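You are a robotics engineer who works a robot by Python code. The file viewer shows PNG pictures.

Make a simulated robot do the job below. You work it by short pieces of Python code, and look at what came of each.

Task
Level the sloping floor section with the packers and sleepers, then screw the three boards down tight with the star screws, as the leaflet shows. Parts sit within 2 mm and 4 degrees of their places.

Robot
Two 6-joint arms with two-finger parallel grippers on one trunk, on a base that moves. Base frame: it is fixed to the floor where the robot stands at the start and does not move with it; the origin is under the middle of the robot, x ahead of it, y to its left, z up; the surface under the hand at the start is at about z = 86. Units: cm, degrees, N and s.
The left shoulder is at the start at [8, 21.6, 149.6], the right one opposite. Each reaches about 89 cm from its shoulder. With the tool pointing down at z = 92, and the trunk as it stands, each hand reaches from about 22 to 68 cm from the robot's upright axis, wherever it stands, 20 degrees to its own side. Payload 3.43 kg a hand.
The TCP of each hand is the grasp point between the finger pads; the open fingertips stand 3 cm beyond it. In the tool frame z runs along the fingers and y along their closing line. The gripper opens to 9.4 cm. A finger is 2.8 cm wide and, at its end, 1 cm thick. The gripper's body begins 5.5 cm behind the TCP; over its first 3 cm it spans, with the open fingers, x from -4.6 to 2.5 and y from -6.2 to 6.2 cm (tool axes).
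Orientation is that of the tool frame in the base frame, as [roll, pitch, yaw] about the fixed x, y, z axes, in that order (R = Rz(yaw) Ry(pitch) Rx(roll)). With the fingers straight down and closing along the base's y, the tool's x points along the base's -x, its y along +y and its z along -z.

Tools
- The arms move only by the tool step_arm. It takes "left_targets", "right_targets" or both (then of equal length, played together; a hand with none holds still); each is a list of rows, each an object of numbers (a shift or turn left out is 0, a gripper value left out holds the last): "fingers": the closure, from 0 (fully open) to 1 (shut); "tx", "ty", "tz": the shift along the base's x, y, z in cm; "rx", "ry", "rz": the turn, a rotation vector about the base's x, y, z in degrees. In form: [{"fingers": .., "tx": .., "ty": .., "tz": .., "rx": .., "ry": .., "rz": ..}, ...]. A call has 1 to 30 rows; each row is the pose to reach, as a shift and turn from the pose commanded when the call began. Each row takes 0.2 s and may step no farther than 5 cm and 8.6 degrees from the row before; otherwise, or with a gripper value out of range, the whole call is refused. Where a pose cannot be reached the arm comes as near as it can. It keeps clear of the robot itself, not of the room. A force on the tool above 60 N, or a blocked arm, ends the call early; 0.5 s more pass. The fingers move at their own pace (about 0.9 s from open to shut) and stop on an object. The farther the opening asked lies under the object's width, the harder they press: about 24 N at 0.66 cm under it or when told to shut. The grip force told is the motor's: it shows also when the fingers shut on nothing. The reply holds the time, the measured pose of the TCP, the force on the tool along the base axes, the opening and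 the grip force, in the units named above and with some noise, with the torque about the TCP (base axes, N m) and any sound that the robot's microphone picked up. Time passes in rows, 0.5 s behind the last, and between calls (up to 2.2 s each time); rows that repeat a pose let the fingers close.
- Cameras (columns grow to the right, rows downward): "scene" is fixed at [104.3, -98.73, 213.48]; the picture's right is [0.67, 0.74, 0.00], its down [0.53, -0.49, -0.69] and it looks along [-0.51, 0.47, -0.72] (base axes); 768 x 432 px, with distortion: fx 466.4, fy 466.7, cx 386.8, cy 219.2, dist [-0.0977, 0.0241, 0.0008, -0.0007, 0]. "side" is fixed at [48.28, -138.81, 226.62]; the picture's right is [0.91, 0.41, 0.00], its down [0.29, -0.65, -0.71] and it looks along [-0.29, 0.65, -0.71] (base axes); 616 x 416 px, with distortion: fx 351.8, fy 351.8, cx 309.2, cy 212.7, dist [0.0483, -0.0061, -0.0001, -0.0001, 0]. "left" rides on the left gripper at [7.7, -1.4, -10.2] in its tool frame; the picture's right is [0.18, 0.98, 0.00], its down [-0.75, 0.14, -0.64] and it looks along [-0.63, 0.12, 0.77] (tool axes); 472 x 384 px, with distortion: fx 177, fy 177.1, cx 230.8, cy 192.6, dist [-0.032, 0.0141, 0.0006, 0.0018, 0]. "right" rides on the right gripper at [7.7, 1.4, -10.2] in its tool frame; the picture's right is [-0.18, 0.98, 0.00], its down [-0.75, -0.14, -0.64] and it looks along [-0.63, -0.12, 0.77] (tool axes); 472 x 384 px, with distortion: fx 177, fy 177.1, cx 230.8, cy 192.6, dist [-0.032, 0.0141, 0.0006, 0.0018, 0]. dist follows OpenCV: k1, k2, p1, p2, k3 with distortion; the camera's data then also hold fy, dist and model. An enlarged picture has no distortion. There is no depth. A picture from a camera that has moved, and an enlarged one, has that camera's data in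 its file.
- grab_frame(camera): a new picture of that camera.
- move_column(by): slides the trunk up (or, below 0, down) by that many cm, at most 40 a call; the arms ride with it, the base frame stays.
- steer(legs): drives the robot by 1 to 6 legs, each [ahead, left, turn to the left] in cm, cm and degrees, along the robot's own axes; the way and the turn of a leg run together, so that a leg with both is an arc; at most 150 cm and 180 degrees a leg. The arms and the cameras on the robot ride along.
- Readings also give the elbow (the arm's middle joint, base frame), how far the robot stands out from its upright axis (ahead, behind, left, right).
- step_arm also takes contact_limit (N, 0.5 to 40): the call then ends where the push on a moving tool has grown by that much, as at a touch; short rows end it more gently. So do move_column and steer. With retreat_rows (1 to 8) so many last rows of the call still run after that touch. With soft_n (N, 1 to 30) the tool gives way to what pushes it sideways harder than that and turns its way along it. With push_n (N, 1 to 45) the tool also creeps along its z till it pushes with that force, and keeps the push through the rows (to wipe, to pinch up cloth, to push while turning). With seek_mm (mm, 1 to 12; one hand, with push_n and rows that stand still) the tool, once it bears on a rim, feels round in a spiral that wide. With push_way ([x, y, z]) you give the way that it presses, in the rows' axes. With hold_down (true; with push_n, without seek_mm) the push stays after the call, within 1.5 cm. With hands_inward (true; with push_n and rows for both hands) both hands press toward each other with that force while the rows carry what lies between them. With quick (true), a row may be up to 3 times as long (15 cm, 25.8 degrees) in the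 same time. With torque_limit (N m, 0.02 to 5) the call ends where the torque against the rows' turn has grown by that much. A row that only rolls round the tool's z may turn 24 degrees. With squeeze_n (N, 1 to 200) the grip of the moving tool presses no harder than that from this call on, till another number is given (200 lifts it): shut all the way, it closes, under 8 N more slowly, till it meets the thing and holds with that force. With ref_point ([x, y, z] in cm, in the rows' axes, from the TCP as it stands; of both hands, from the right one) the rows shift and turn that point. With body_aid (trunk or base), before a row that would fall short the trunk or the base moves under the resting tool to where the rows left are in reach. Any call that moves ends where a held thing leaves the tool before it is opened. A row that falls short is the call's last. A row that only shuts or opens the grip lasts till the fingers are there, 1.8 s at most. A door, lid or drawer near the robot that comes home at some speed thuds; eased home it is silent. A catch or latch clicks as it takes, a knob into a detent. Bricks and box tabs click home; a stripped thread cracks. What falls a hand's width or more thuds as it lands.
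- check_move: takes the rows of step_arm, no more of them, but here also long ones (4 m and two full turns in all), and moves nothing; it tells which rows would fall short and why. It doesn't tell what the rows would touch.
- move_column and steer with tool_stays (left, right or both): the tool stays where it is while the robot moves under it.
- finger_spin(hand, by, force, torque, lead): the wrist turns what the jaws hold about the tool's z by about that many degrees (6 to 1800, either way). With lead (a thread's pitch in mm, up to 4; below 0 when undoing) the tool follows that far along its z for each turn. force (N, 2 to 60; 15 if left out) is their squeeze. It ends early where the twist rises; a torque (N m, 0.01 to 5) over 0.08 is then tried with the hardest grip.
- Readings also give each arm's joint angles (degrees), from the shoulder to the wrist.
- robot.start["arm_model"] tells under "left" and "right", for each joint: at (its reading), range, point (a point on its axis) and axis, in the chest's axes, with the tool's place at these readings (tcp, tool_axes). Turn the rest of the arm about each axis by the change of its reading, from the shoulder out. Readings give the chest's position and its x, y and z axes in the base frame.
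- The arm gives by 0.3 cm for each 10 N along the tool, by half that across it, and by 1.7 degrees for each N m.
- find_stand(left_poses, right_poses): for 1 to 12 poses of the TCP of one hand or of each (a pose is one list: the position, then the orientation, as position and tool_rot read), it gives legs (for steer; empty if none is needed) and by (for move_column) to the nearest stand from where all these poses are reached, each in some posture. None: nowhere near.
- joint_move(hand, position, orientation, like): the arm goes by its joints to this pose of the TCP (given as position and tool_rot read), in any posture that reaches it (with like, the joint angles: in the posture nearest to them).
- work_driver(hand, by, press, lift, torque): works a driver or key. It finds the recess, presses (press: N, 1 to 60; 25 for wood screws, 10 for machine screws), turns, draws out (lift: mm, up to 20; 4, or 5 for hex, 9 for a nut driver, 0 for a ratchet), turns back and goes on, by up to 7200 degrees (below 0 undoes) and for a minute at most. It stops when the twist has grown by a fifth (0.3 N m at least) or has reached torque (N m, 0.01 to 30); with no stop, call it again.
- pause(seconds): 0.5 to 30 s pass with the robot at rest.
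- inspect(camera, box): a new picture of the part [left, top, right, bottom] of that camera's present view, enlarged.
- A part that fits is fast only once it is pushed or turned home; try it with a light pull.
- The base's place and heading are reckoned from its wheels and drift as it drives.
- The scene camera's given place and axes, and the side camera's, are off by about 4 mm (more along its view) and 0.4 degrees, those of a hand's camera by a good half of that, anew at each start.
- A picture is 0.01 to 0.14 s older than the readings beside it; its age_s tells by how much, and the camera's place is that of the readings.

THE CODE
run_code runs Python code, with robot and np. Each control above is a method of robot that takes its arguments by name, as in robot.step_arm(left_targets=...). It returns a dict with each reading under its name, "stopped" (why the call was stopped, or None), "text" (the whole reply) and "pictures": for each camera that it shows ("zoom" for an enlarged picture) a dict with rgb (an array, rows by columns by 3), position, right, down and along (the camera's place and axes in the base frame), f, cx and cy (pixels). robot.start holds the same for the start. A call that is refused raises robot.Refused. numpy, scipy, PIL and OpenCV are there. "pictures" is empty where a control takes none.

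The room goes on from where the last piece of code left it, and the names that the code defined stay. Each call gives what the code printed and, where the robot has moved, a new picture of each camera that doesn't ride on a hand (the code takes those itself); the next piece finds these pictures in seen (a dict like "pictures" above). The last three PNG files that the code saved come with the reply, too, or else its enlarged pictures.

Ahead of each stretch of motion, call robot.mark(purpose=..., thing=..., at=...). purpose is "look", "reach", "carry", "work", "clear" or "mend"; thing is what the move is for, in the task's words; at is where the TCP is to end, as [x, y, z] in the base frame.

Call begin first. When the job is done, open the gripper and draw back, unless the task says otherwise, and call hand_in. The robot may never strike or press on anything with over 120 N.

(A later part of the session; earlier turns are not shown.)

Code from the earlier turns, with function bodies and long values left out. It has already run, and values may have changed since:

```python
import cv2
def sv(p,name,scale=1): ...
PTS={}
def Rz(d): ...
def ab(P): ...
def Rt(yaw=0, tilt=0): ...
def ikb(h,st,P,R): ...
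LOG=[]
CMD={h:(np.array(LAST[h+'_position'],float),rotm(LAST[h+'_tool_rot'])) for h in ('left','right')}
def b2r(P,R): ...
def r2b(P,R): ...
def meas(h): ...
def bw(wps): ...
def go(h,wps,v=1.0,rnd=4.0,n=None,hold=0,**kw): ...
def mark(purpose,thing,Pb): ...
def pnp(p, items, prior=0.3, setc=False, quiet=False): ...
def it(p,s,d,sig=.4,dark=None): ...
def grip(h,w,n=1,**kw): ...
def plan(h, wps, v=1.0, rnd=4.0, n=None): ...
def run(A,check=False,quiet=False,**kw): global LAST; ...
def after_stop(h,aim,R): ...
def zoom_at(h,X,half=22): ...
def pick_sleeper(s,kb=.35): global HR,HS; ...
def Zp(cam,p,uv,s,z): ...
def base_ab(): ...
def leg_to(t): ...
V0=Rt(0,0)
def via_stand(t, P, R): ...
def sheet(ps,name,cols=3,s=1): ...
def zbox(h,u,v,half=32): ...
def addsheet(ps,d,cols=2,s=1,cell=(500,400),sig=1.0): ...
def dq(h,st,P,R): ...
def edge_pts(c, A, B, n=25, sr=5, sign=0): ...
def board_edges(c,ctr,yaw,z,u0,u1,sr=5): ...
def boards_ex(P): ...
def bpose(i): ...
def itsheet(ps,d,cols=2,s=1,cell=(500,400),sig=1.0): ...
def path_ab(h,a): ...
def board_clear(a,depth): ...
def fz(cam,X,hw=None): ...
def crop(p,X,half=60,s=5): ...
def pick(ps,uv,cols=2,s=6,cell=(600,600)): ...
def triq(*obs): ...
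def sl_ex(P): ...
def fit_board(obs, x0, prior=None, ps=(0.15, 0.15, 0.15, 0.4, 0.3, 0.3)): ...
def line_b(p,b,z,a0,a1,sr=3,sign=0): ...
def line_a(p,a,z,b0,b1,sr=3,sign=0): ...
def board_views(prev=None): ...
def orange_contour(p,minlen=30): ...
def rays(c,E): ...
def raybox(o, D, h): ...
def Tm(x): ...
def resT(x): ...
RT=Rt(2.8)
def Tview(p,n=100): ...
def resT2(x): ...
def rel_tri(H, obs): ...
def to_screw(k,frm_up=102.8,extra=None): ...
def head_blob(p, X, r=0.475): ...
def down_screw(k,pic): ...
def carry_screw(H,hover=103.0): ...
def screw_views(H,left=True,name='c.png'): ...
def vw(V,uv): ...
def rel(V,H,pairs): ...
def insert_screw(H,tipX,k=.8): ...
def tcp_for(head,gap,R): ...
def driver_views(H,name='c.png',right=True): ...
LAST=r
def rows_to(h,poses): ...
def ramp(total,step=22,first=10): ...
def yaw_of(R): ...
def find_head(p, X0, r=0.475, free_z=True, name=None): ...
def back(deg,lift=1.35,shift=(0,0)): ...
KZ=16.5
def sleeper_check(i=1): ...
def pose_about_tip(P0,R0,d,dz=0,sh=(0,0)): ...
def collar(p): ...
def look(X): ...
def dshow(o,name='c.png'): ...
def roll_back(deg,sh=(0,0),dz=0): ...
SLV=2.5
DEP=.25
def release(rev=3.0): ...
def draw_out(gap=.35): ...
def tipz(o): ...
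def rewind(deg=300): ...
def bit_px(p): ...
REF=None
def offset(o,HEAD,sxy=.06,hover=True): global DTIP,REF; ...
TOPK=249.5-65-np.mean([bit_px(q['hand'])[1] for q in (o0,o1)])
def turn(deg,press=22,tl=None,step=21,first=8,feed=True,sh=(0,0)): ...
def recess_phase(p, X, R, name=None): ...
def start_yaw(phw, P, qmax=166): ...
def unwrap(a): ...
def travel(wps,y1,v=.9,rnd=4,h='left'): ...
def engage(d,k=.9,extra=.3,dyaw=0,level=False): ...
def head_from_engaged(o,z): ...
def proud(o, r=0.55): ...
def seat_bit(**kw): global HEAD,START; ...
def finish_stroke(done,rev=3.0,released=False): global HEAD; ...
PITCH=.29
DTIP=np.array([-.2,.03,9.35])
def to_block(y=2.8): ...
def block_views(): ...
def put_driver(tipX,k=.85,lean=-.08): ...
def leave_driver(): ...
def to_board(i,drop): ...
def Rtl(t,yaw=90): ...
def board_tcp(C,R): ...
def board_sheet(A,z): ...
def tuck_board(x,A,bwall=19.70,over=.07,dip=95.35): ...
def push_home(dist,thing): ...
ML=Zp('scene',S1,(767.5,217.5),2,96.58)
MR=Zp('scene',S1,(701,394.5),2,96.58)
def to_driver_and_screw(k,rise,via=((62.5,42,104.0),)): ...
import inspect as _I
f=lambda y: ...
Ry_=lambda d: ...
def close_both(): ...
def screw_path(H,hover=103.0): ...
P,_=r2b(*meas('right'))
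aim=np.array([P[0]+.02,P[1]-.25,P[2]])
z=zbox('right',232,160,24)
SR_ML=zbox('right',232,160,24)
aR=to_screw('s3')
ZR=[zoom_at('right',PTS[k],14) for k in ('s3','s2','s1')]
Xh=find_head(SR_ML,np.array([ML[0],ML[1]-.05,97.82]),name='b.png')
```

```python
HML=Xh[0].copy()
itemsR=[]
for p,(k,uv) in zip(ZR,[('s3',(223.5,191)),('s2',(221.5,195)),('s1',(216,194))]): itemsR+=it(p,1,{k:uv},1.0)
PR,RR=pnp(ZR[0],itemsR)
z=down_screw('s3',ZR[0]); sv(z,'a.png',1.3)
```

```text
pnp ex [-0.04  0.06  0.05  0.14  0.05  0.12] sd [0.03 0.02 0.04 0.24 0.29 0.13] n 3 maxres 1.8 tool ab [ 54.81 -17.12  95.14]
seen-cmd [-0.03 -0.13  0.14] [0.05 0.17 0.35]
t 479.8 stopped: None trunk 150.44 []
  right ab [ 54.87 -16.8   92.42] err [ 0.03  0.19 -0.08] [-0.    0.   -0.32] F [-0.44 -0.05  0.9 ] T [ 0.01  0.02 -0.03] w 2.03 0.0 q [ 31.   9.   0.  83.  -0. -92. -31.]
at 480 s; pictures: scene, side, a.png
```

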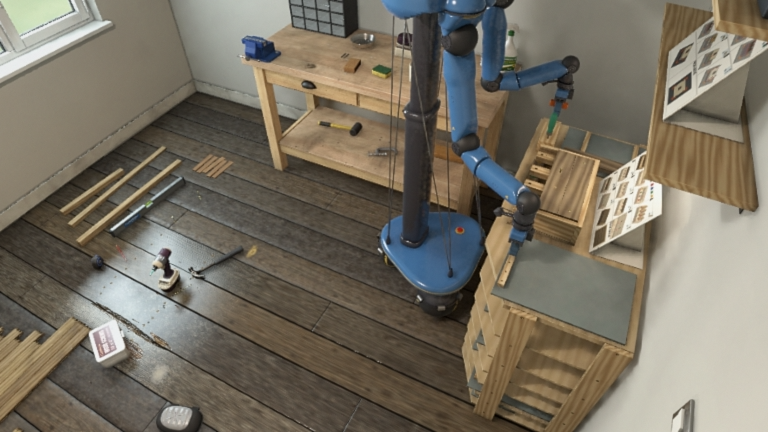

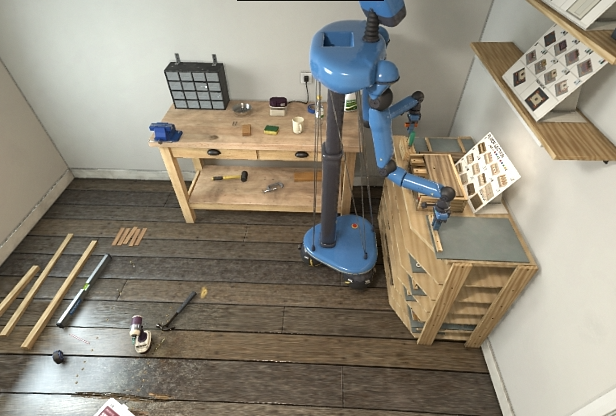

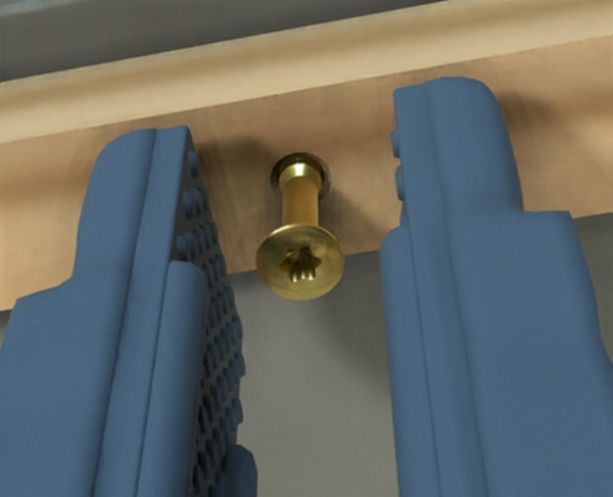

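```python
V=carry_screw(MR)
```

```text
t 481.0 stopped: None trunk 150.44 []
  right ab [ 54.85 -16.84  92.43] err [ 0.01  0.15 -0.07] [-0.    0.   -0.32] F [0.09 0.2  0.18] T [0.   0.   0.02] w 0.81 15.5 q [ 31.   9.   0.  83.  -0. -92. -31.]
13 lowest tip over the frame 97.3 [[54.8, -17.0, 93.1], [54.8, -17.0, 94.0], [54.9, -16.9, 97.0], [55.5, -14.5, 100.2], [56.4, -10.7, 101.9]]
t 484.0 stopped: None trunk 150.44 []
  right ab [ 60.42  14.62 102.69] err [-0.08 -0.13 -0.31] [-0.1   0.   -0.32] F [-0.75 -0.57  0.9 ] T [ 0.01 -0.04  0.  ] w 0.81 15.2 q [ -14.   12.    0.   98.   -0. -110.   14.]
cell 600 600
at 484 s; pictures: scene, side, c.png
```

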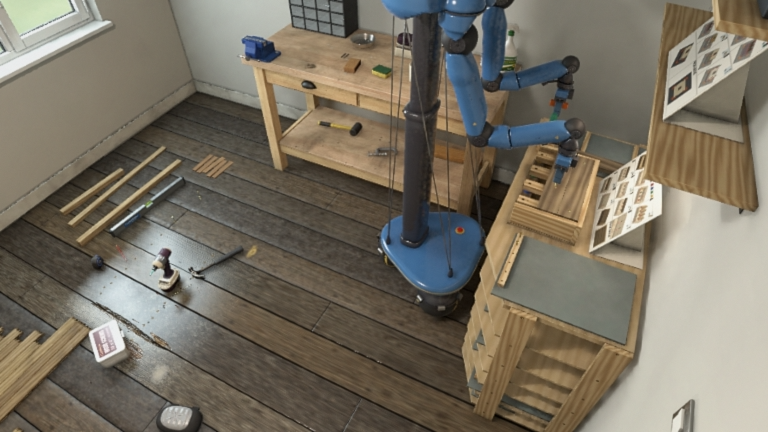

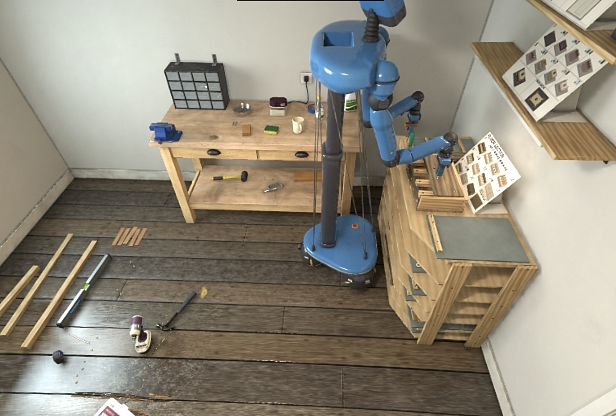

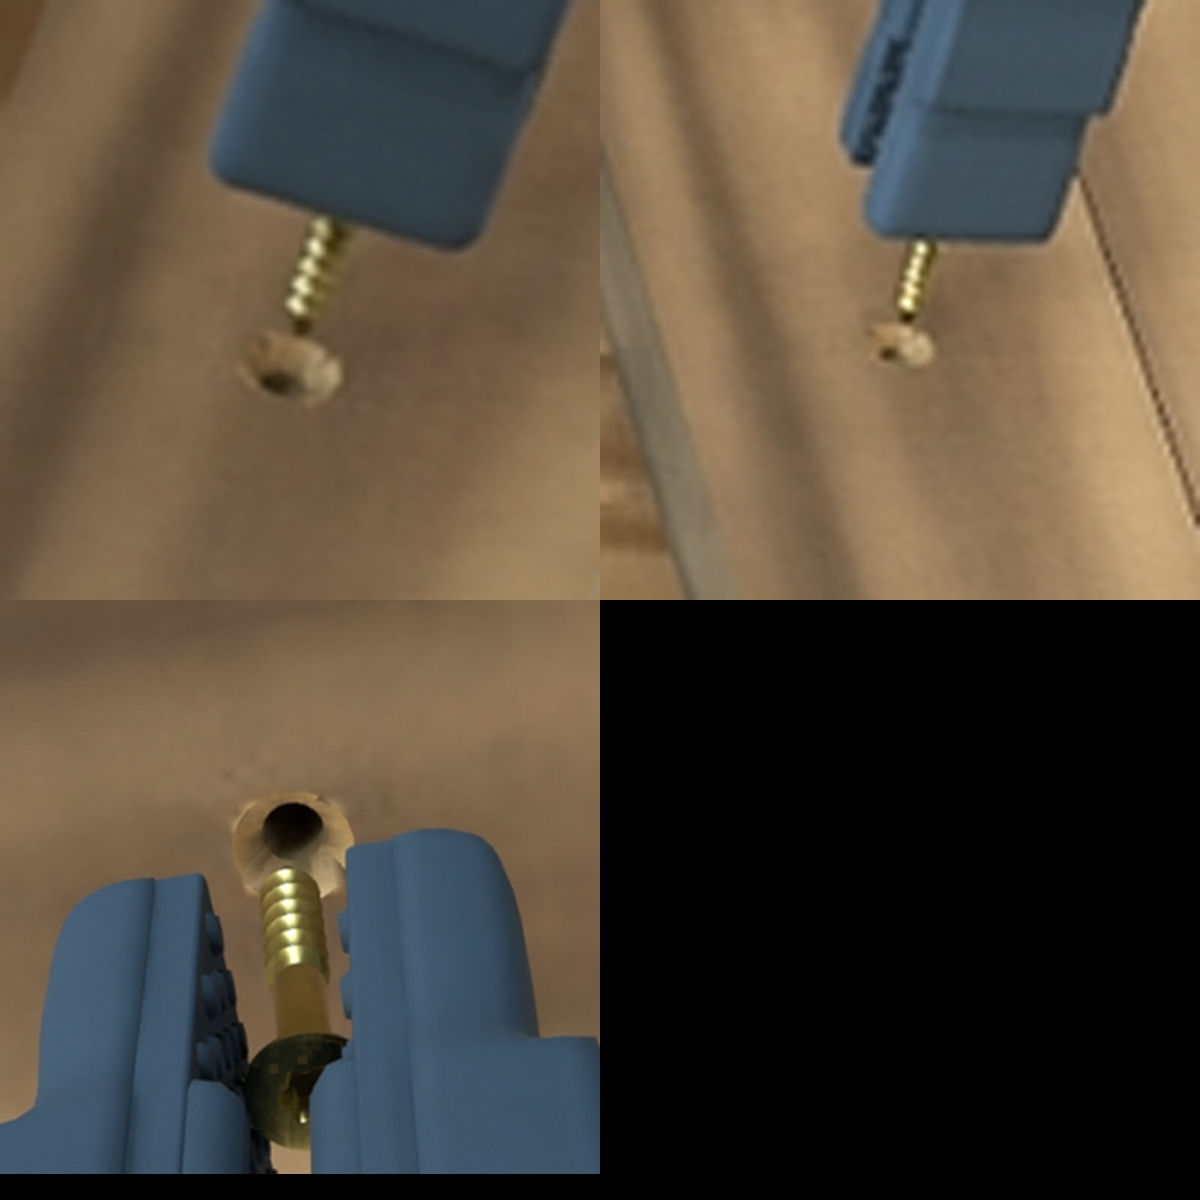

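```python
tipX=rel(V,MR,[((292,367),(299,334)),((902,344),(904,323)),((293,845),(287,867))])
def insert2(H,tipX,bias=(0,0),kl=.8,depth=2.3):
    Pc,_=r2b(*CMD['right']); Pm,_=r2b(*meas('right')); d=np.array(H)-tipX; h=-d[2]
    aim=Pc+kl*(Pm-Pc)+np.r_[d[:2]+bias,0]; aim[2]=Pm[2]; print('aim',aim,'cmd',Pc)
    go('right',[(aim+[0,0,-h*.3],V0),(aim+[0,0,-(h+depth)],V0)],rnd=.2,n=8,contact_limit=4)
    if LAST['stopped']: after_stop('right',aim,V0)
    z=zbox('right',232,160,24); print('tip under the board top',round(Pm[2]-r2b(*meas('right'))[0][2]-h,2)); return z
assert np.abs(tipX-MR)[:2].max()<.3
z=insert2(MR,tipX,bias=(0,-.07)); sv(z,'a.png',1.3)
```

```text
scene hole seen at [60.6  14.68]; side hole seen at [60.69 14.74]; right hole seen at [60.51 14.48]; 
tip-hole [-0.05 -0.04  0.49] res [-0.2  0.1  0.5 -0.2  0.  -0. ]
aim [ 60.49  14.62 102.69] cmd [ 60.5   14.75 103.  ]
t 486.2 stopped: stopped in row 8 (right hand): the force on the tool changed by as much as was asked; the commanded pose now lies on the row's line, as far along as the tool got trunk 150.43 ["stopped in row 8 (right hand): the force on the tool changed by as much as was asked; the commanded pose now lies on the row's line, as far along as the tool got"]
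  right ab [ 60.63  14.59 100.14] err [0. 0. 0.] [0. 0. 0.] F [ 1.3  -0.81 -1.7 ] T [-0.01 -0.03  0.03] w 0.84 15.1 q [ -14.   11.    0.   95.   -0. -106.   14.]
tip under the board top 2.06
at 486 s; pictures: scene, side, a.png
```

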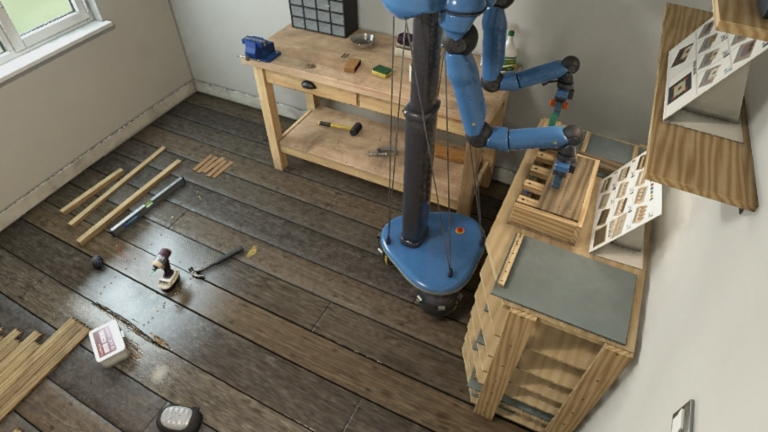

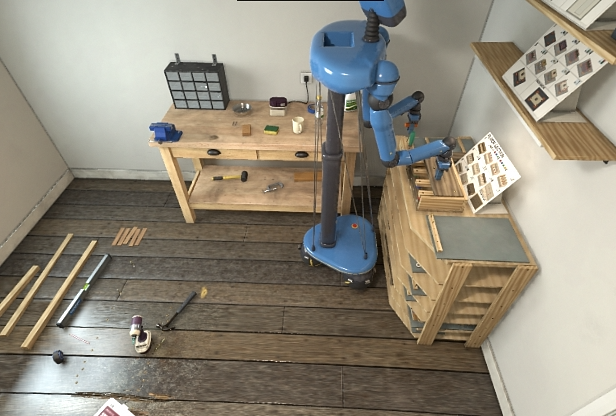

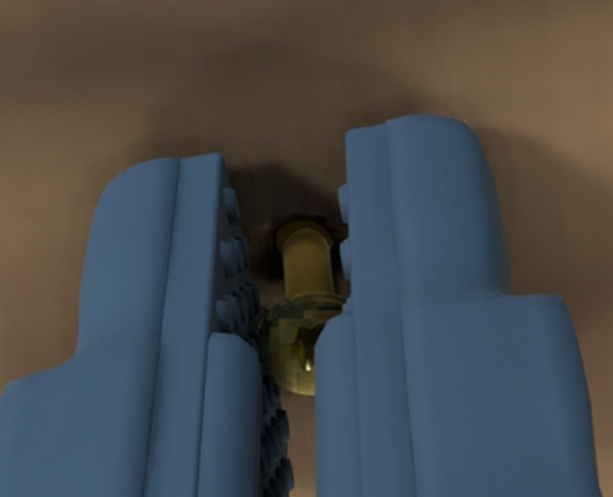

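```python
mark('clear','star screw',(MR[0],MR[1],103))
grip('right',2.0); SR_MR=zbox('right',232,160,24)
XhR=find_head(SR_MR,np.array([MR[0],MR[1]-.1,97.82]),name='b.png'); print(XhR)
phL=recess_phase(SR_ML,HML,np.eye(3)); phR=recess_phase(SR_MR,XhR[0],np.eye(3)); print(phL,phR)
print(robot.start['arm_model']['left'] if False else '')
s=base_ab(); print(s)
for z in (107.6,107.9,108.2,108.5): print(z,dq('left',(*s,0),(60.5,24.6,z),V0))
print([ (j['range']) for j in robot.start['arm_model']['left']['joints']] if 'joints' in robot.start['arm_model']['left'] else robot.start['arm_model']['left'])
print(DTIP,DEP,SLV,TOPK,REF,KZ,PITCH)
```

```text
t 487.0 stopped: None trunk 150.48 []
  right ab [ 60.46  14.79 100.11] err [-0.02  0.17 -0.03] [-0.2   0.1  -0.22] F [ 0.3  -0.62 -0.72] T [-0.01 -0.01  0.02] w 2.0 0.0 q [ -14.   11.    0.   95.   -0. -106.   14.]
(array([60.52, 14.66, 97.82]), np.float64(0.4721527273893731), array([228.76, 263.43]), 60, np.float32(49.3))
(np.float64(27.8), np.float64(28.0), np.float32(1.44)) (np.float64(28.2), np.float64(29.0), np.float32(1.5))

[11.79 26.35 -0.36]
107.6 (51.5, [-29, 21, 0, 95, 0, -117, 30])
107.9 (51.4, [-29, 22, 0, 95, 0, -117, 30])
108.2 (51.3, [-29, 22, 0, 96, 0, -117, 30])
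108.5 (51.1, [-29, 22, 0, 96, 0, -118, 30])
{'at': [28.26, 7.85, 0.0, 100.22, 0.0, -108.08, -28.25], 'range': [[-107.0, 107.0], [-66.0, 124.0], [0.0, 0.0], [2.0, 147.0], [-164.0, 164.0], [-115.0, 115.0], [-172.0, 172.0]], 'point': [[7.96, 21.55, 10.21], [7.96, 21.55, 0.02], [9.28, 22.25, -10.75], [15.56, 25.63, -35.37], [25.09, 30.75, -35.73], [43.17, 40.47, -29.03], [43.17, 40.47, -36.03]], 'axis': [[-0.0002, -0.0001, 1.0], [0.4734, -0.8808, 0.0], [0.0, 0.0, 0.0], [0.4734, -0.8808, 0.0], [-0.8373, -0.45, -0.3105], [0.4734, -0.8808, 0.0], [-0.0002, -0.0001, 1.0]], 'slides': [False, False, False, False, False, False, False], 'tcp': [43.17, 40.47, -49.53], 'tool_axes': [[-1.0, 0.0, -0.0002], [0.0, 1.0, 0.0001], [0.0002, 0.0001, -1.0]]}
[-0.2   0.03  9.35] 0.25 2.5 22.0 [247.83 194.  ] 16.5 0.29
at 487 s; pictures: scene, side, b.png
```

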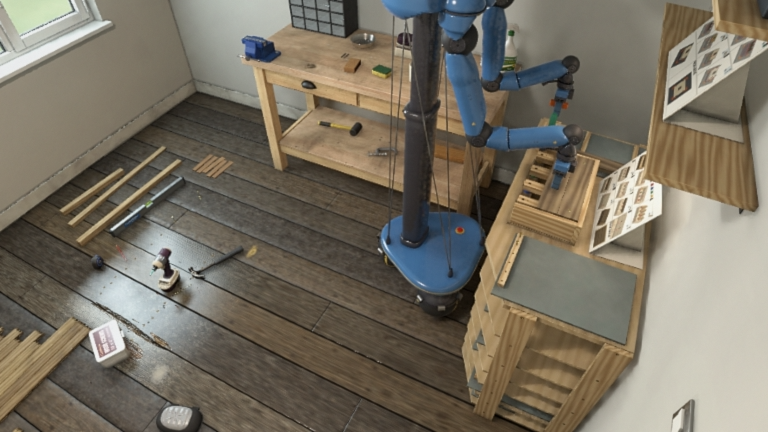

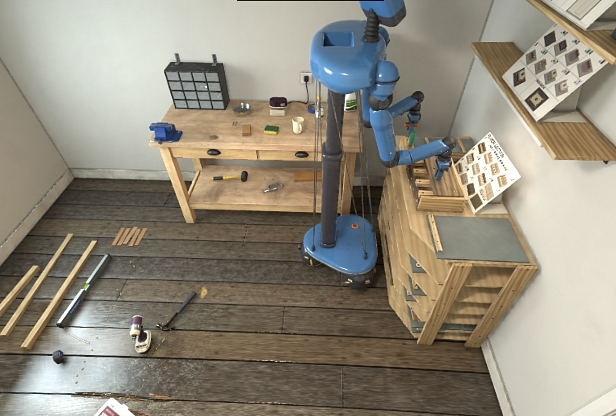

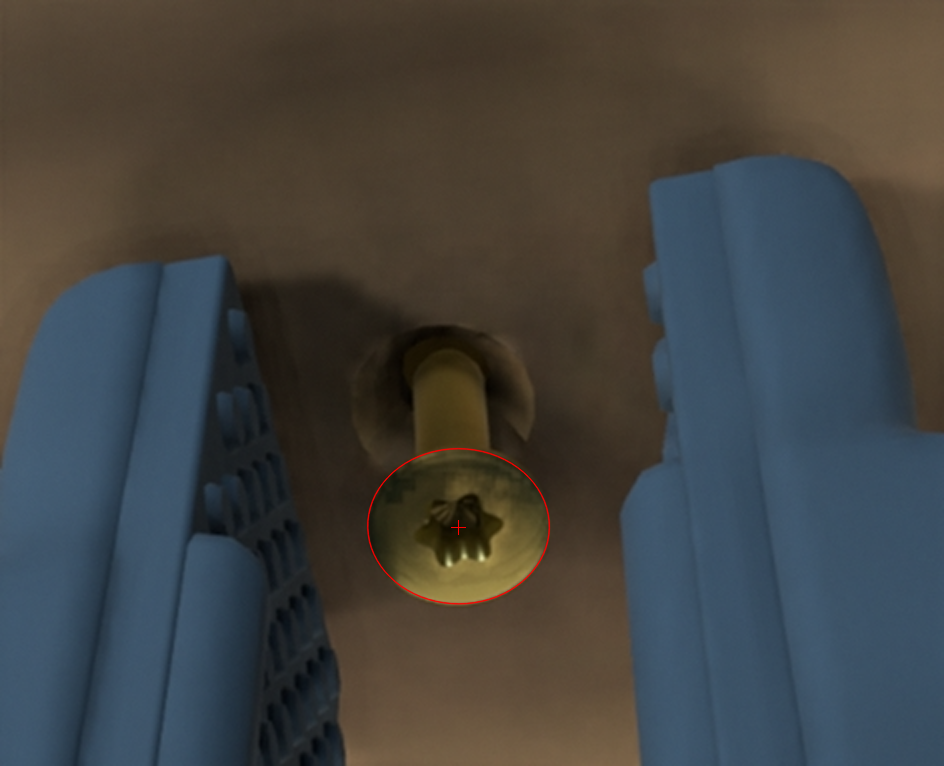

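```python
print(dq('left',(*s,0),r2b(*meas('left'))[0],V0),LAST['left_joint angles'],LAST['trunk travel left (down, up)'])
DTIP=np.array([-.12,0,9.8])
for z in (107.0,107.4,107.8,108.0,108.2,108.6):
    P,R=b2r((60.5,24.6,z),RT); P0,R0=CMD['left']; d=P-P0
    r=robot.check_move(left_targets=[dict(tx=float(d[0]),ty=float(d[1]),tz=float(d[2]))]); print(z,r['text'][:300])
```

```text
(41.2, [20, -2, 0, 119, 0, -117, -20]) [20.3, -2.4, 0.0, 117.1, 0.0, -115.1, -17.1] [-83.7, 0.3]
107.0 left hand would fall short: row 1 (row 1: joint 5 at its end (1 is at the shoulder); short by 31.5 cm and 0.0 degrees; another posture of the arm reaches the last pose; with body_aid the robot looks for a place from which the rows are in reach)
107.4 left hand would fall short: row 1 (row 1: joint 5 at its end (1 is at the shoulder); short by 31.5 cm and 0.0 degrees; another posture of the arm reaches the last pose; with body_aid the robot looks for a place from which the rows are in reach)
107.8 left hand would fall short: row 1 (row 1: joint 5 at its end (1 is at the shoulder); short by 32.7 cm and 0.0 degrees; another posture of the arm reaches the last pose; with body_aid the robot looks for a place from which the rows are in reach)
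108.0 left hand would fall short: row 1 (row 1: joint 5 at its end (1 is at the shoulder); short by 32.7 cm and 0.0 degrees; another posture of the arm reaches the last pose; with body_aid the robot looks for a place from which the rows are in reach)
108.2 left hand would fall short: row 1 (row 1: joint 5 at its end (1 is at the shoulder); short by 32.7 cm and 0.0 degrees; no clear posture reaches the last pose from here; it does with the base -10.0 cm ahead and 0.0 to the left; it does with the tool turned by [-14.0, -6.0, 0.0] degrees about the base
108.6 left hand would fall short: row 1 (row 1: joint 5 at its end (1 is at the shoulder); short by 32.8 cm and 0.0 degrees; no clear posture reaches the last pose from here; it does with the base -10.0 cm ahead and 0.0 to the left; it does with the tool turned by [-14.0, -6.0, 0.0] degrees about the base
at 487 s; pictures: scene, side
```

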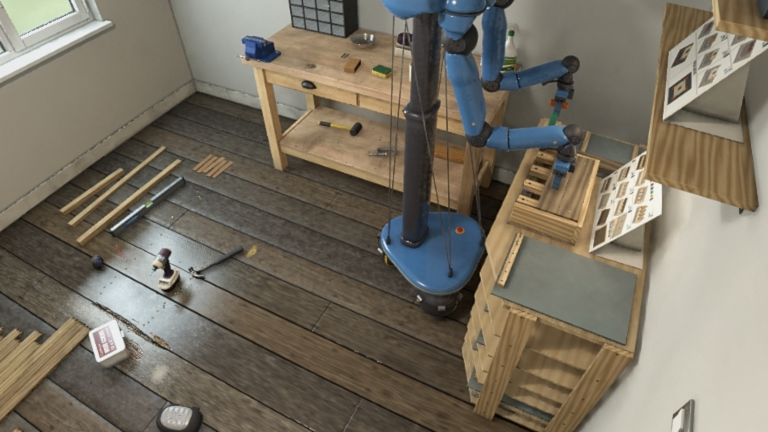

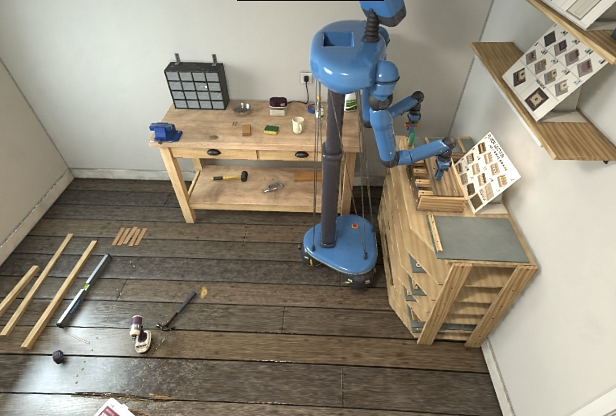

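```python
def segd(p,q,a,b):
    t=np.linspace(0,1,400)[:,None]; u=np.linspace(0,1,40)[:,None]
    return np.linalg.norm((p+(q-p)*t)[:,None]-(a+(b-a)*u)[None],axis=2).min()
CAMS={k:ab(np.array(seen[k]['position'])) for k in ('scene','side')}; print(CAMS)
def arm_pts(h,st,P):
    k=ikb(h,st,P,V0); M=Rz(st[2]); O=np.array([st[0],st[1],149.57+st[3]]); sh=np.array([7.96,21.56*(1 if h=='left' else -1),0])
    return [O+M@sh,O+M@k['elbow'],O+M@k['wrist'],np.array(P,float)]
def view_clear(st,P,T,h='right'):
    q=arm_pts(h,st,P); return [round(min(segd(np.array(T,float),CAMS[c],q[i],q[i+1]) for i in range(3)),1) for c in CAMS]
st=(*base_ab(),.87)
for P in [(54.83,-12.6,95),(54.83,-12.6,99.8),(54.83,-12.6,104),(54.83,-21,99.8),(54.83,-21,104),(50,-25,100)]:
    print(P,[view_clear(st,P,T) for T in [(60.5,14.7,100),(60.5,24.6,100),(68,4.6,100)]])
for z in (107.2,107.6,108): print(z,ikb('left',st,(60.5,24.6,z),V0)['q'][5])
print(ikb('left',st,r2b(*meas('left'))[0],V0)['q'][5])
```

```text
{'scene': array([  62.78, -129.17,  213.48]), 'side': array([  -3.77, -146.92,  226.62])}
(54.83, -12.6, 95) [[np.float64(7.7), np.float64(3.5)], [np.float64(11.4), np.float64(7.9)], [np.float64(12.5), np.float64(4.6)]]
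(54.83, -12.6, 99.8) [[np.float64(6.2), np.float64(0.2)], [np.float64(8.4), np.float64(4.9)], [np.float64(12.5), np.float64(4.5)]]
(54.83, -12.6, 104) [[np.float64(6.1), np.float64(2.6)], [np.float64(6.6), np.float64(2.3)], [np.float64(12.5), np.float64(4.5)]]
(54.83, -21, 99.8) [[np.float64(8.7), np.float64(4.0)], [np.float64(12.4), np.float64(8.2)], [np.float64(12.2), np.float64(1.5)]]
(54.83, -21, 104) [[np.float64(6.8), np.float64(1.5)], [np.float64(9.7), np.float64(6.0)], [np.float64(12.2), np.float64(1.0)]]
(50, -25, 100) [[np.float64(13.9), np.float64(6.8)], [np.float64(17.1), np.float64(10.7)], [np.float64(17.3), np.float64(5.7)]]
107.2 -114.4583901491036
107.6 -115.10551480097574
108 -115.7507464248469
-114.99657609916225
at 487 s; pictures: none, as the robot has not moved
```

```python
HMR=XhR[0].copy(); HEAD=HMR.copy(); DTIP=np.array([-.12,0,9.8])
YS,q0=start_yaw(phR[0],HEAD+[0,0,10.4]); T1=tcp_for(HEAD,.6,Rt(YS)); print(YS,q0,T1)
ps=travel([(59,58.9,104.6),(68.5,56,107.5),(70,44,108.8),(66,27,109.2),T1+[.6,1.5,.7],T1],YS)
aL=unwrap(rows_to('left',ps))
P,_=r2b(*CMD['right']); PARK=(51.5,-24,100.5)
aR=plan('right',bw([((P[0],P[1],103),V0),((57,-3,103),V0),(PARK,V0)]),1.0,2.5)
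print(len(aL),len(aR)); pl=np.array([p for p,_ in ps]); print(np.round(pl,1).tolist())
pr=np.array([p for p,_ in path_ab('right',aR)]); pr=np.vstack([pr]+[pr[-1:]]*(len(pl)-len(pr))); print('hands apart',np.linalg.norm(pl-pr,axis=1).min())
mark('carry','star driver',T1)
assert run({'left':aL,'right':aR},check=True); run({'left':aL,'right':aR})
o=look(HEAD); d,H_=offset(o,HEAD,sxy=.15); print(recess_phase(o['hand'],o['head'][0],o['R'])); dshow(o)
```

```text
118.2 39.248493761406614 [ 60.58  14.55 108.22]
18 12
[[51.8, 58.9, 103.8], [54.7, 58.9, 104.1], [58.6, 58.7, 104.7], [62.4, 57.9, 105.6], [66.0, 56.6, 106.7], [68.5, 53.9, 107.7], [69.3, 50.0, 108.2], [69.7, 46.0, 108.6], [69.5, 42.1, 108.8], [68.6, 38.2, 108.9], [67.7, 34.3, 109.0], [66.8, 30.4, 109.1], [65.7, 26.6, 109.2], [64.2, 22.9, 109.1], [62.6, 19.3, 109.0], [61.4, 16.5, 108.8], [60.7, 15.0, 108.4], [60.6, 14.6, 108.2]]
hands apart 40.351852891364224
t 491.1 stopped: None trunk 150.48 []
  left ab [ 60.51  14.63 108.08] err [-0.07  0.08 -0.14] [-0.3  -0.5  -0.12] F [ 0.27 -0.42 -1.5 ] T [-0.02 -0.    0.  ] w 2.59 24.0 q [ -39.   30.    0.   81.   -0. -110.  157.]
  right ab [ 51.5  -24.02 100.75] err [-0.   -0.02  0.25] [-0.1   0.   -0.22] F [ 0.   0.  -0.2] T [-0.01  0.    0.01] w 2.0 0.0 q [  42.   12.    0.   94.   -0. -106.  -42.]
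tip-head [-1.71  2.13 -7.5 ] head [62.2  21.91 97.82] cams 2 res 135.5 r 0.468 34 tip in tool [-0.01 -0.03  9.8 ]
(np.float64(-24.1), np.float64(-28.0), np.float32(2.96))
cell 400 400
at 491 s; pictures: scene, side, c.png
```

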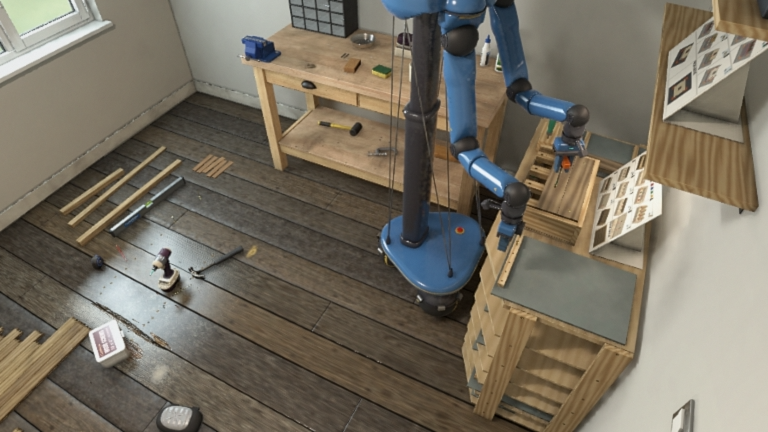

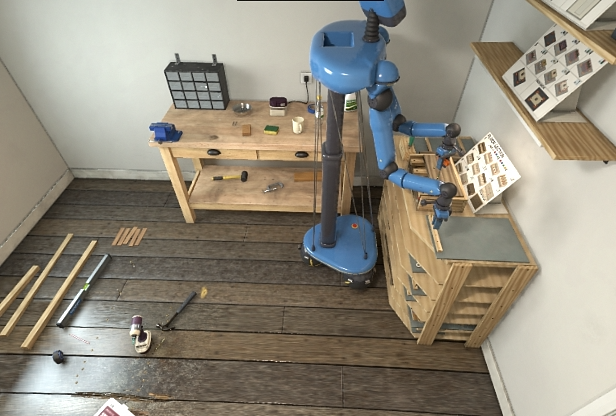

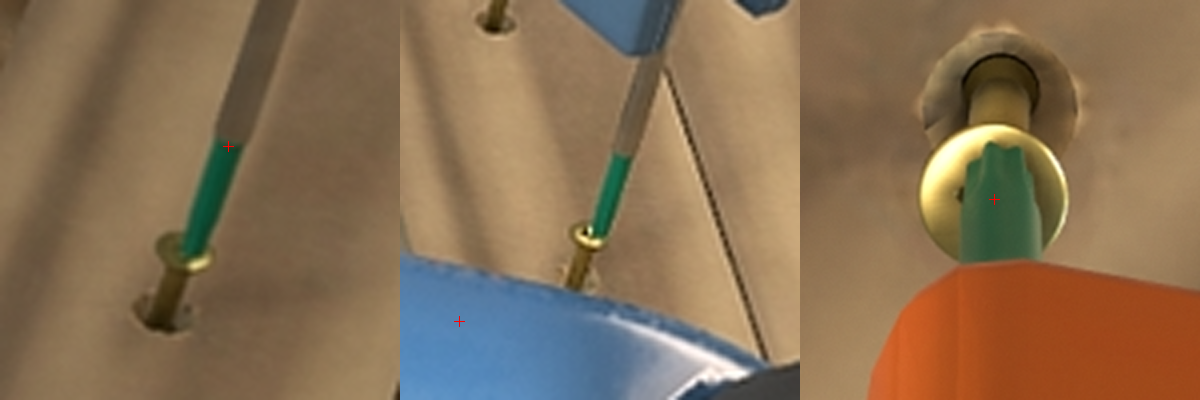

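```python
src=_I.getsource(collar).replace("m=(g>.5).astype(np.uint8);","g=g*(cv2.GaussianBlur(f[...,2]-f[...,1],(0,0),.8)<6); m=(g>.5).astype(np.uint8);")
exec(src)
o=look(HEAD); d,H_=offset(o,HEAD,sxy=.15); print(recess_phase(o['hand'],o['head'][0],o['R'])); dshow(o); print(tipz(o),o['bit'],o['head'])
sheet([dict(rgb=cv2.resize(o[c_][0]['rgb'][35:95,20:80],None,fx=10,fy=10,interpolation=cv2.INTER_CUBIC)) for c_ in ('scene','side')],'a.png',2,1)
```

```text
tip-head [ 0.11 -0.18  0.13] head [60.53 14.62 97.82] cams 2 res 0.6 r 0.468 34 tip in tool [-0.01 -0.04  9.8 ]
(np.float64(-24.0), np.float64(-28.0), np.float32(2.95))
cell 400 400
[60.62 14.45 97.95] (np.float64(243.675), 142.0) (array([60.39, 14.82, 97.82]), np.float64(0.467936881895143), array([241.77, 169.19]), 34, np.float32(33.1))
cell 600 600
at 491 s; pictures: c.png, a.png
```

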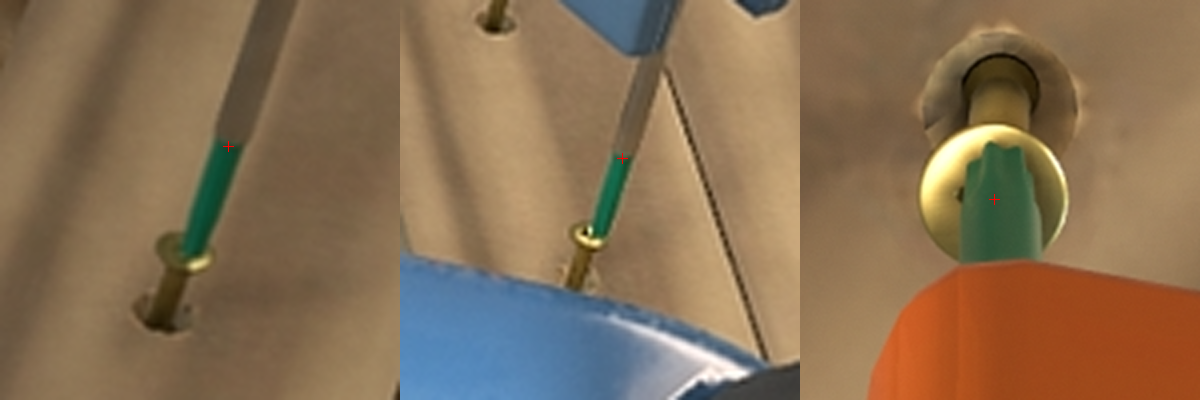

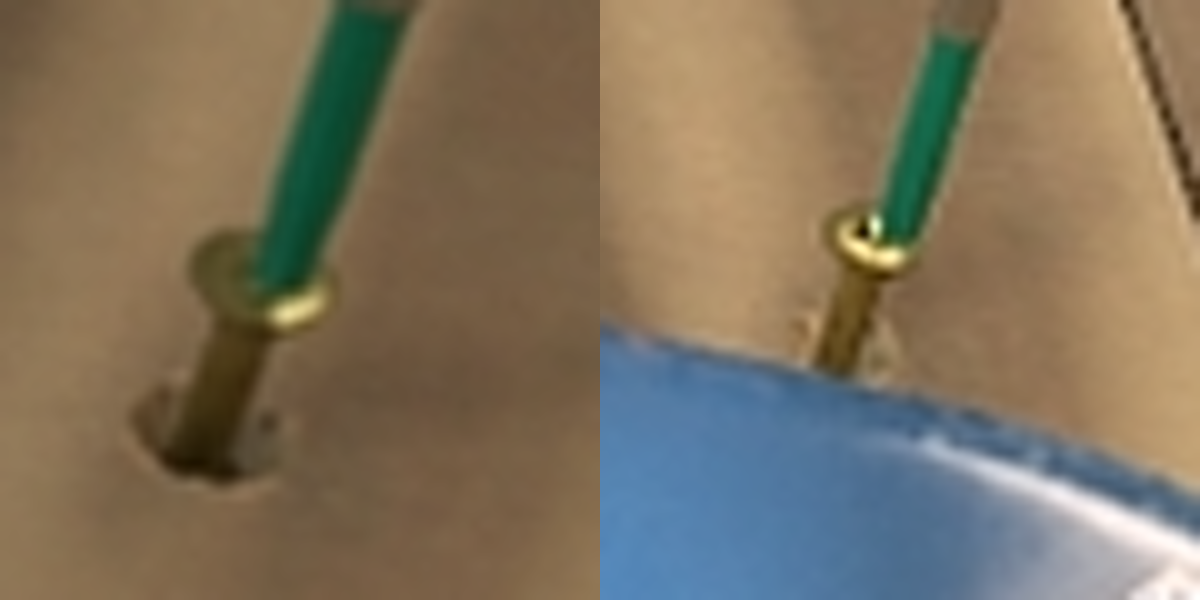

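```python
DTIP=np.array([-.13,-.06,10.1]); d,H_=offset(o,HEAD,sxy=.15); HEAD=H_.copy()
mark('work','star screw',tcp_for(HEAD,-.3,r2b(*CMD['left'])[1]))
engage(d,level=True)
o=look(HEAD); d,H_=offset(o,HEAD,hover=False); dshow(o); print(o['head'][2]-REF,o['bit'])
```

```text
tip-head [ 0.11 -0.18  0.13] head [60.53 14.62 97.82] cams 2 res 0.6 r 0.468 34 tip in tool [-0.12 -0.01 10.1 ]
t 492.4 stopped: None trunk 150.6 []
  left ab [ 60.56  14.32 107.91] err [-0.01 -0.35  0.37] [-0.61 -0.55 -0.12] F [-0.18 -0.47  8.4 ] T [-0.01  0.    0.  ] w 2.59 24.3 q [ -39.   30.    0.   80.    0. -110.  157.]
tip-head [ 0.06 -0.13 -0.07] head [60.64 14.52 97.81] cams 2 res 1.8 r 0.467 37 tip in tool [-0.12 -0.01 10.1 ]
cell 400 400
[-2.98  5.  ] (np.float64(244.2), 142.0)
at 492 s; pictures: scene, side, c.png
```

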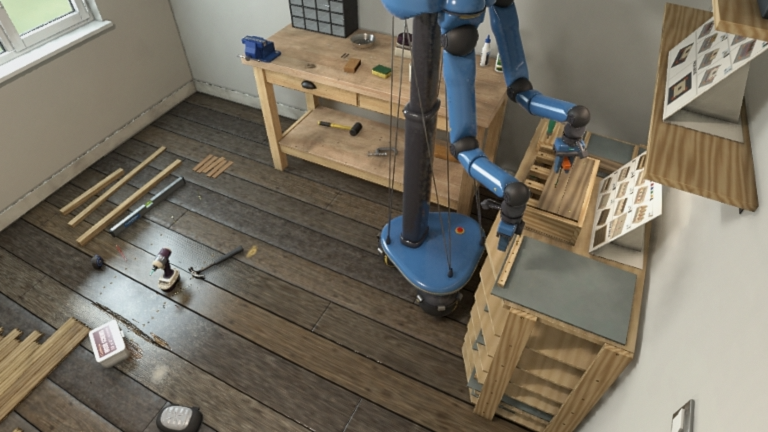

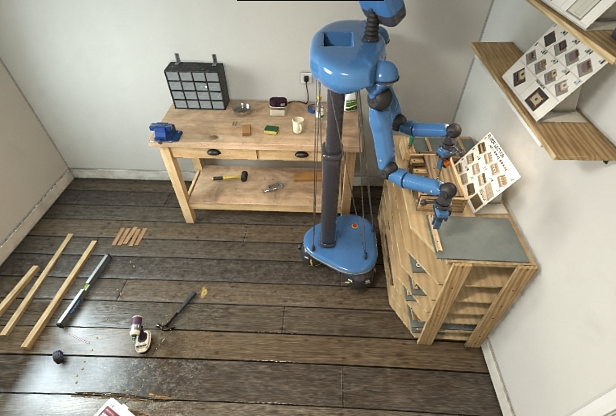

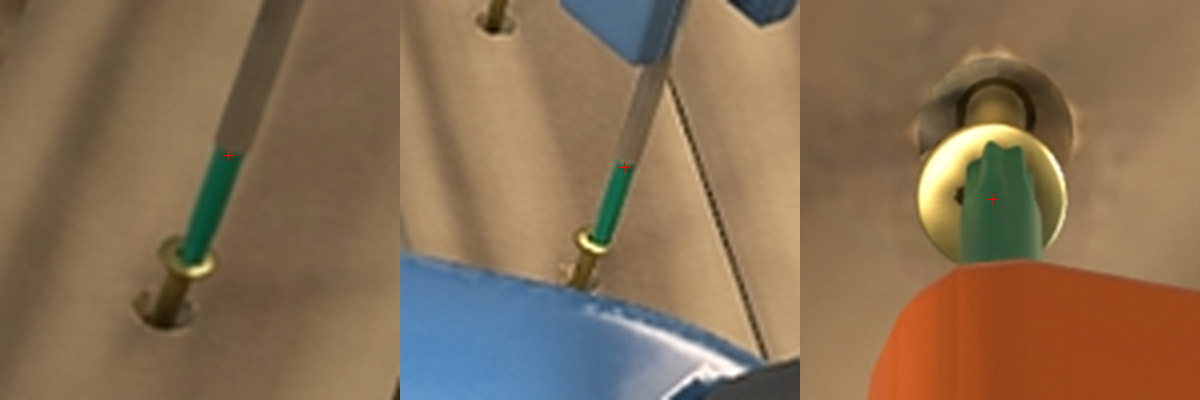

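```python
mark('mend','star screw',r2b(*CMD['left'])[0]+[0,0,.8])
P0,R0=r2b(*CMD['left'])
run({'left':rows_to('left',[(P0+[0,0,.45],R0),(P0+[0,0,.85],R0)])})
o=look(HEAD); d,H_=offset(o,HEAD,sxy=.12); dshow(o); print(o['head'][2]-REF,o['bit'],tipz(o),recess_phase(o['hand'],o['head'][0],o['R']))
```

```text
t 493.3 stopped: None trunk 150.5 []
  left ab [ 60.62  14.44 108.32] err [ 0.05 -0.22 -0.07] [-0.05  0.09 -0.12] F [-0.32 -0.84 -0.7 ] T [-0.06 -0.02 -0.04] w 2.59 24.2 q [ -39.   30.    0.   80.    0. -111.  157.]
tip-head [ 0.07 -0.04  0.35] head [60.59 14.54 97.82] cams 2 res 0.7 r 0.468 45 tip in tool [-0.1  -0.01 10.1 ]
cell 400 400
[  2.59 -12.69] (np.float64(243.975), 140.0) [60.67 14.49 98.18] (np.float64(-26.3), np.float64(-27.0), np.float32(1.3))
at 493 s; pictures: scene, side, c.png
```

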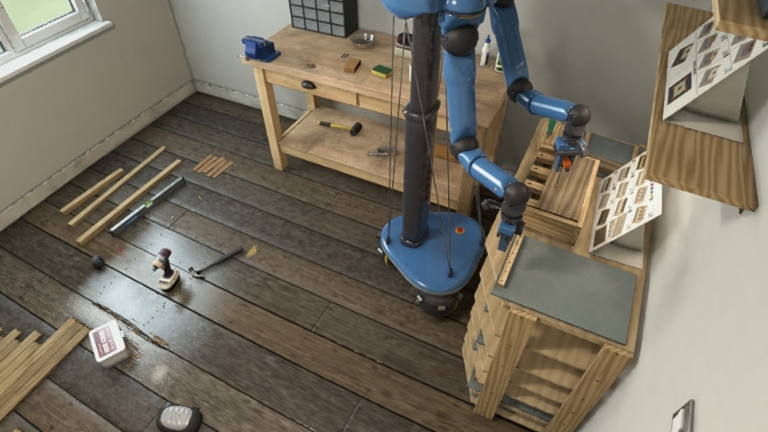

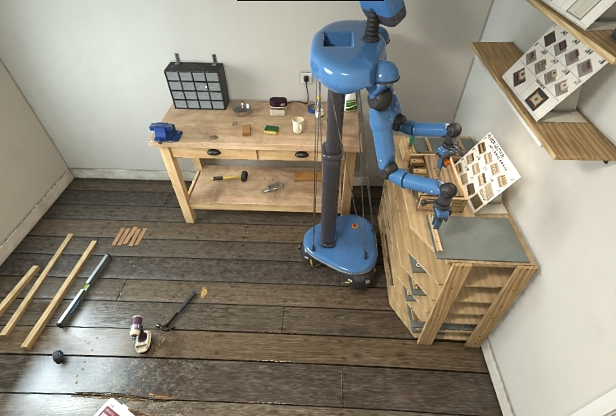

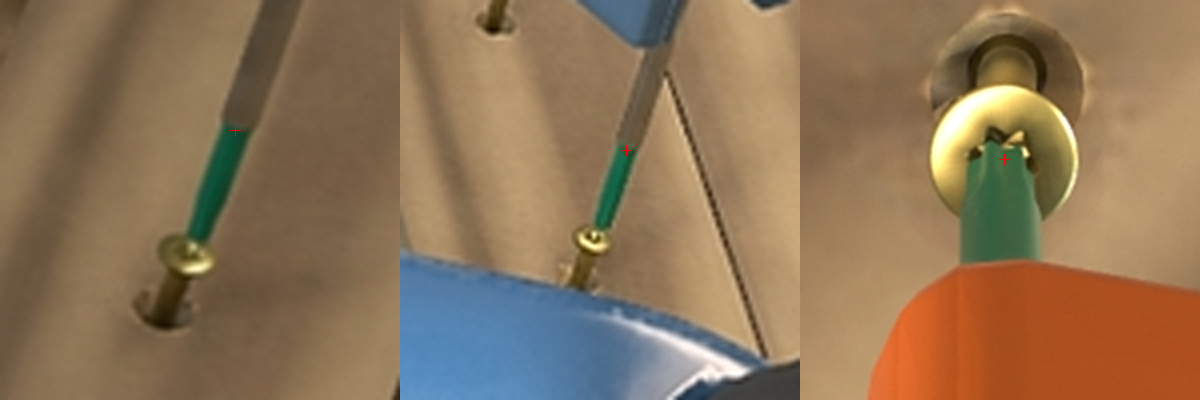

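```python
HEAD=H_.copy(); mark('work','star screw',tcp_for(HEAD,-.3,r2b(*CMD['left'])[1]))
P0,R0=r2b(*CMD['left'])
run({'left':rows_to('left',[(P0+[-.02,.0,-.25],R0)])})
o=look(HEAD); d,H_=offset(o,HEAD,sxy=.06); dshow(o); print(o['head'][2]-REF,o['bit'],tipz(o))
```

```text
t 493.7 stopped: None trunk 150.48 []
  left ab [ 60.64  14.58 108.02] err [ 0.09 -0.08 -0.12] [ 0.04  0.14 -0.12] F [ 0.95 -0.04  0.1 ] T [ 0.02 -0.02  0.02] w 2.59 24.0 q [ -39.   30.    0.   80.    0. -110.  157.]
tip-head [ 0.07 -0.03  0.1 ] head [60.59 14.53 97.82] cams 2 res 0.3 r 0.465 44 tip in tool [-0.1  -0.01 10.1 ]
cell 400 400
[ 2.87 -6.02] (np.float64(244.175), 140.0) [60.66 14.49 97.93]
at 494 s; pictures: scene, side, c.png
```

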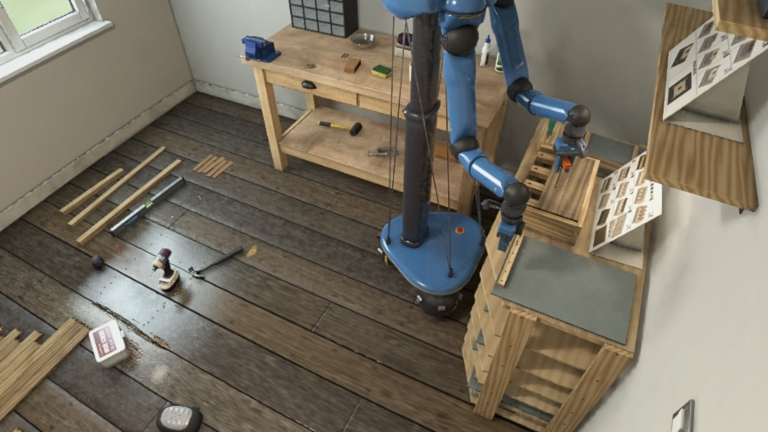

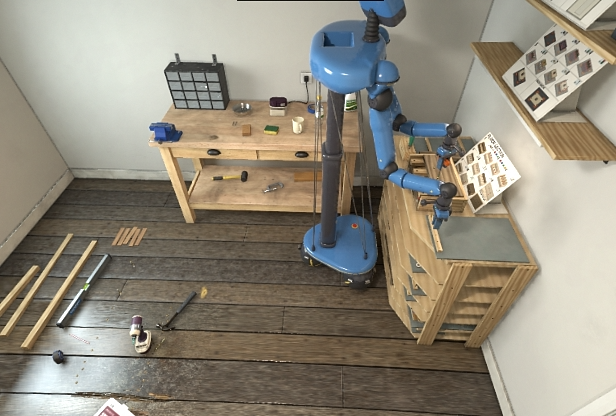

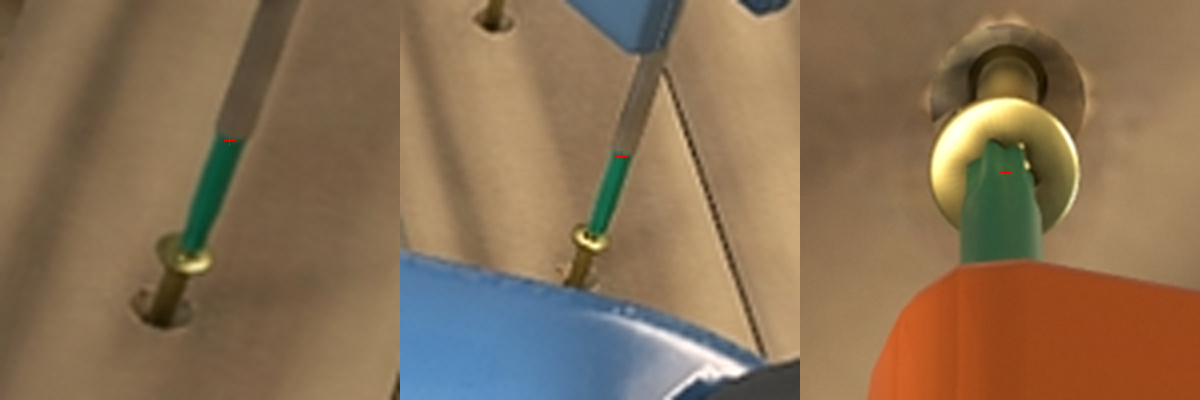

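```python
P0,R0=r2b(*CMD['left']); aim=P0-np.r_[d[:2],0]
run({'left':rows_to('left',[(aim,R0),(aim-[0,0,.1],R0),(aim-[0,0,.35],R0),(aim-[0,0,.62],R0)])})
o=look(HEAD); d,H_=offset(o,HEAD,hover=False); dshow(o); print(o['head'][2]-REF,o['bit'],tipz(o))
```

```text
t 495.0 stopped: None trunk 150.6 []
  left ab [ 60.51  14.4  107.62] err [ 0.03 -0.29  0.1 ] [ 0.04  0.14 -0.12] F [-0.42  1.44  3.3 ] T [ 0.08  0.01 -0.02] w 2.59 24.1 q [ -39.   30.    0.   79.    0. -110.  157.]
tip-head [-0.01  0.04 -0.37] head [60.58 14.48 97.81] cams 2 res 1.0 r 0.468 43 tip in tool [-0.1  -0.01 10.1 ]
cell 400 400
[1.19 1.02] (np.float64(244.5), 147.0) [60.57 14.44 97.51]
at 495 s; pictures: scene, side, c.png
```

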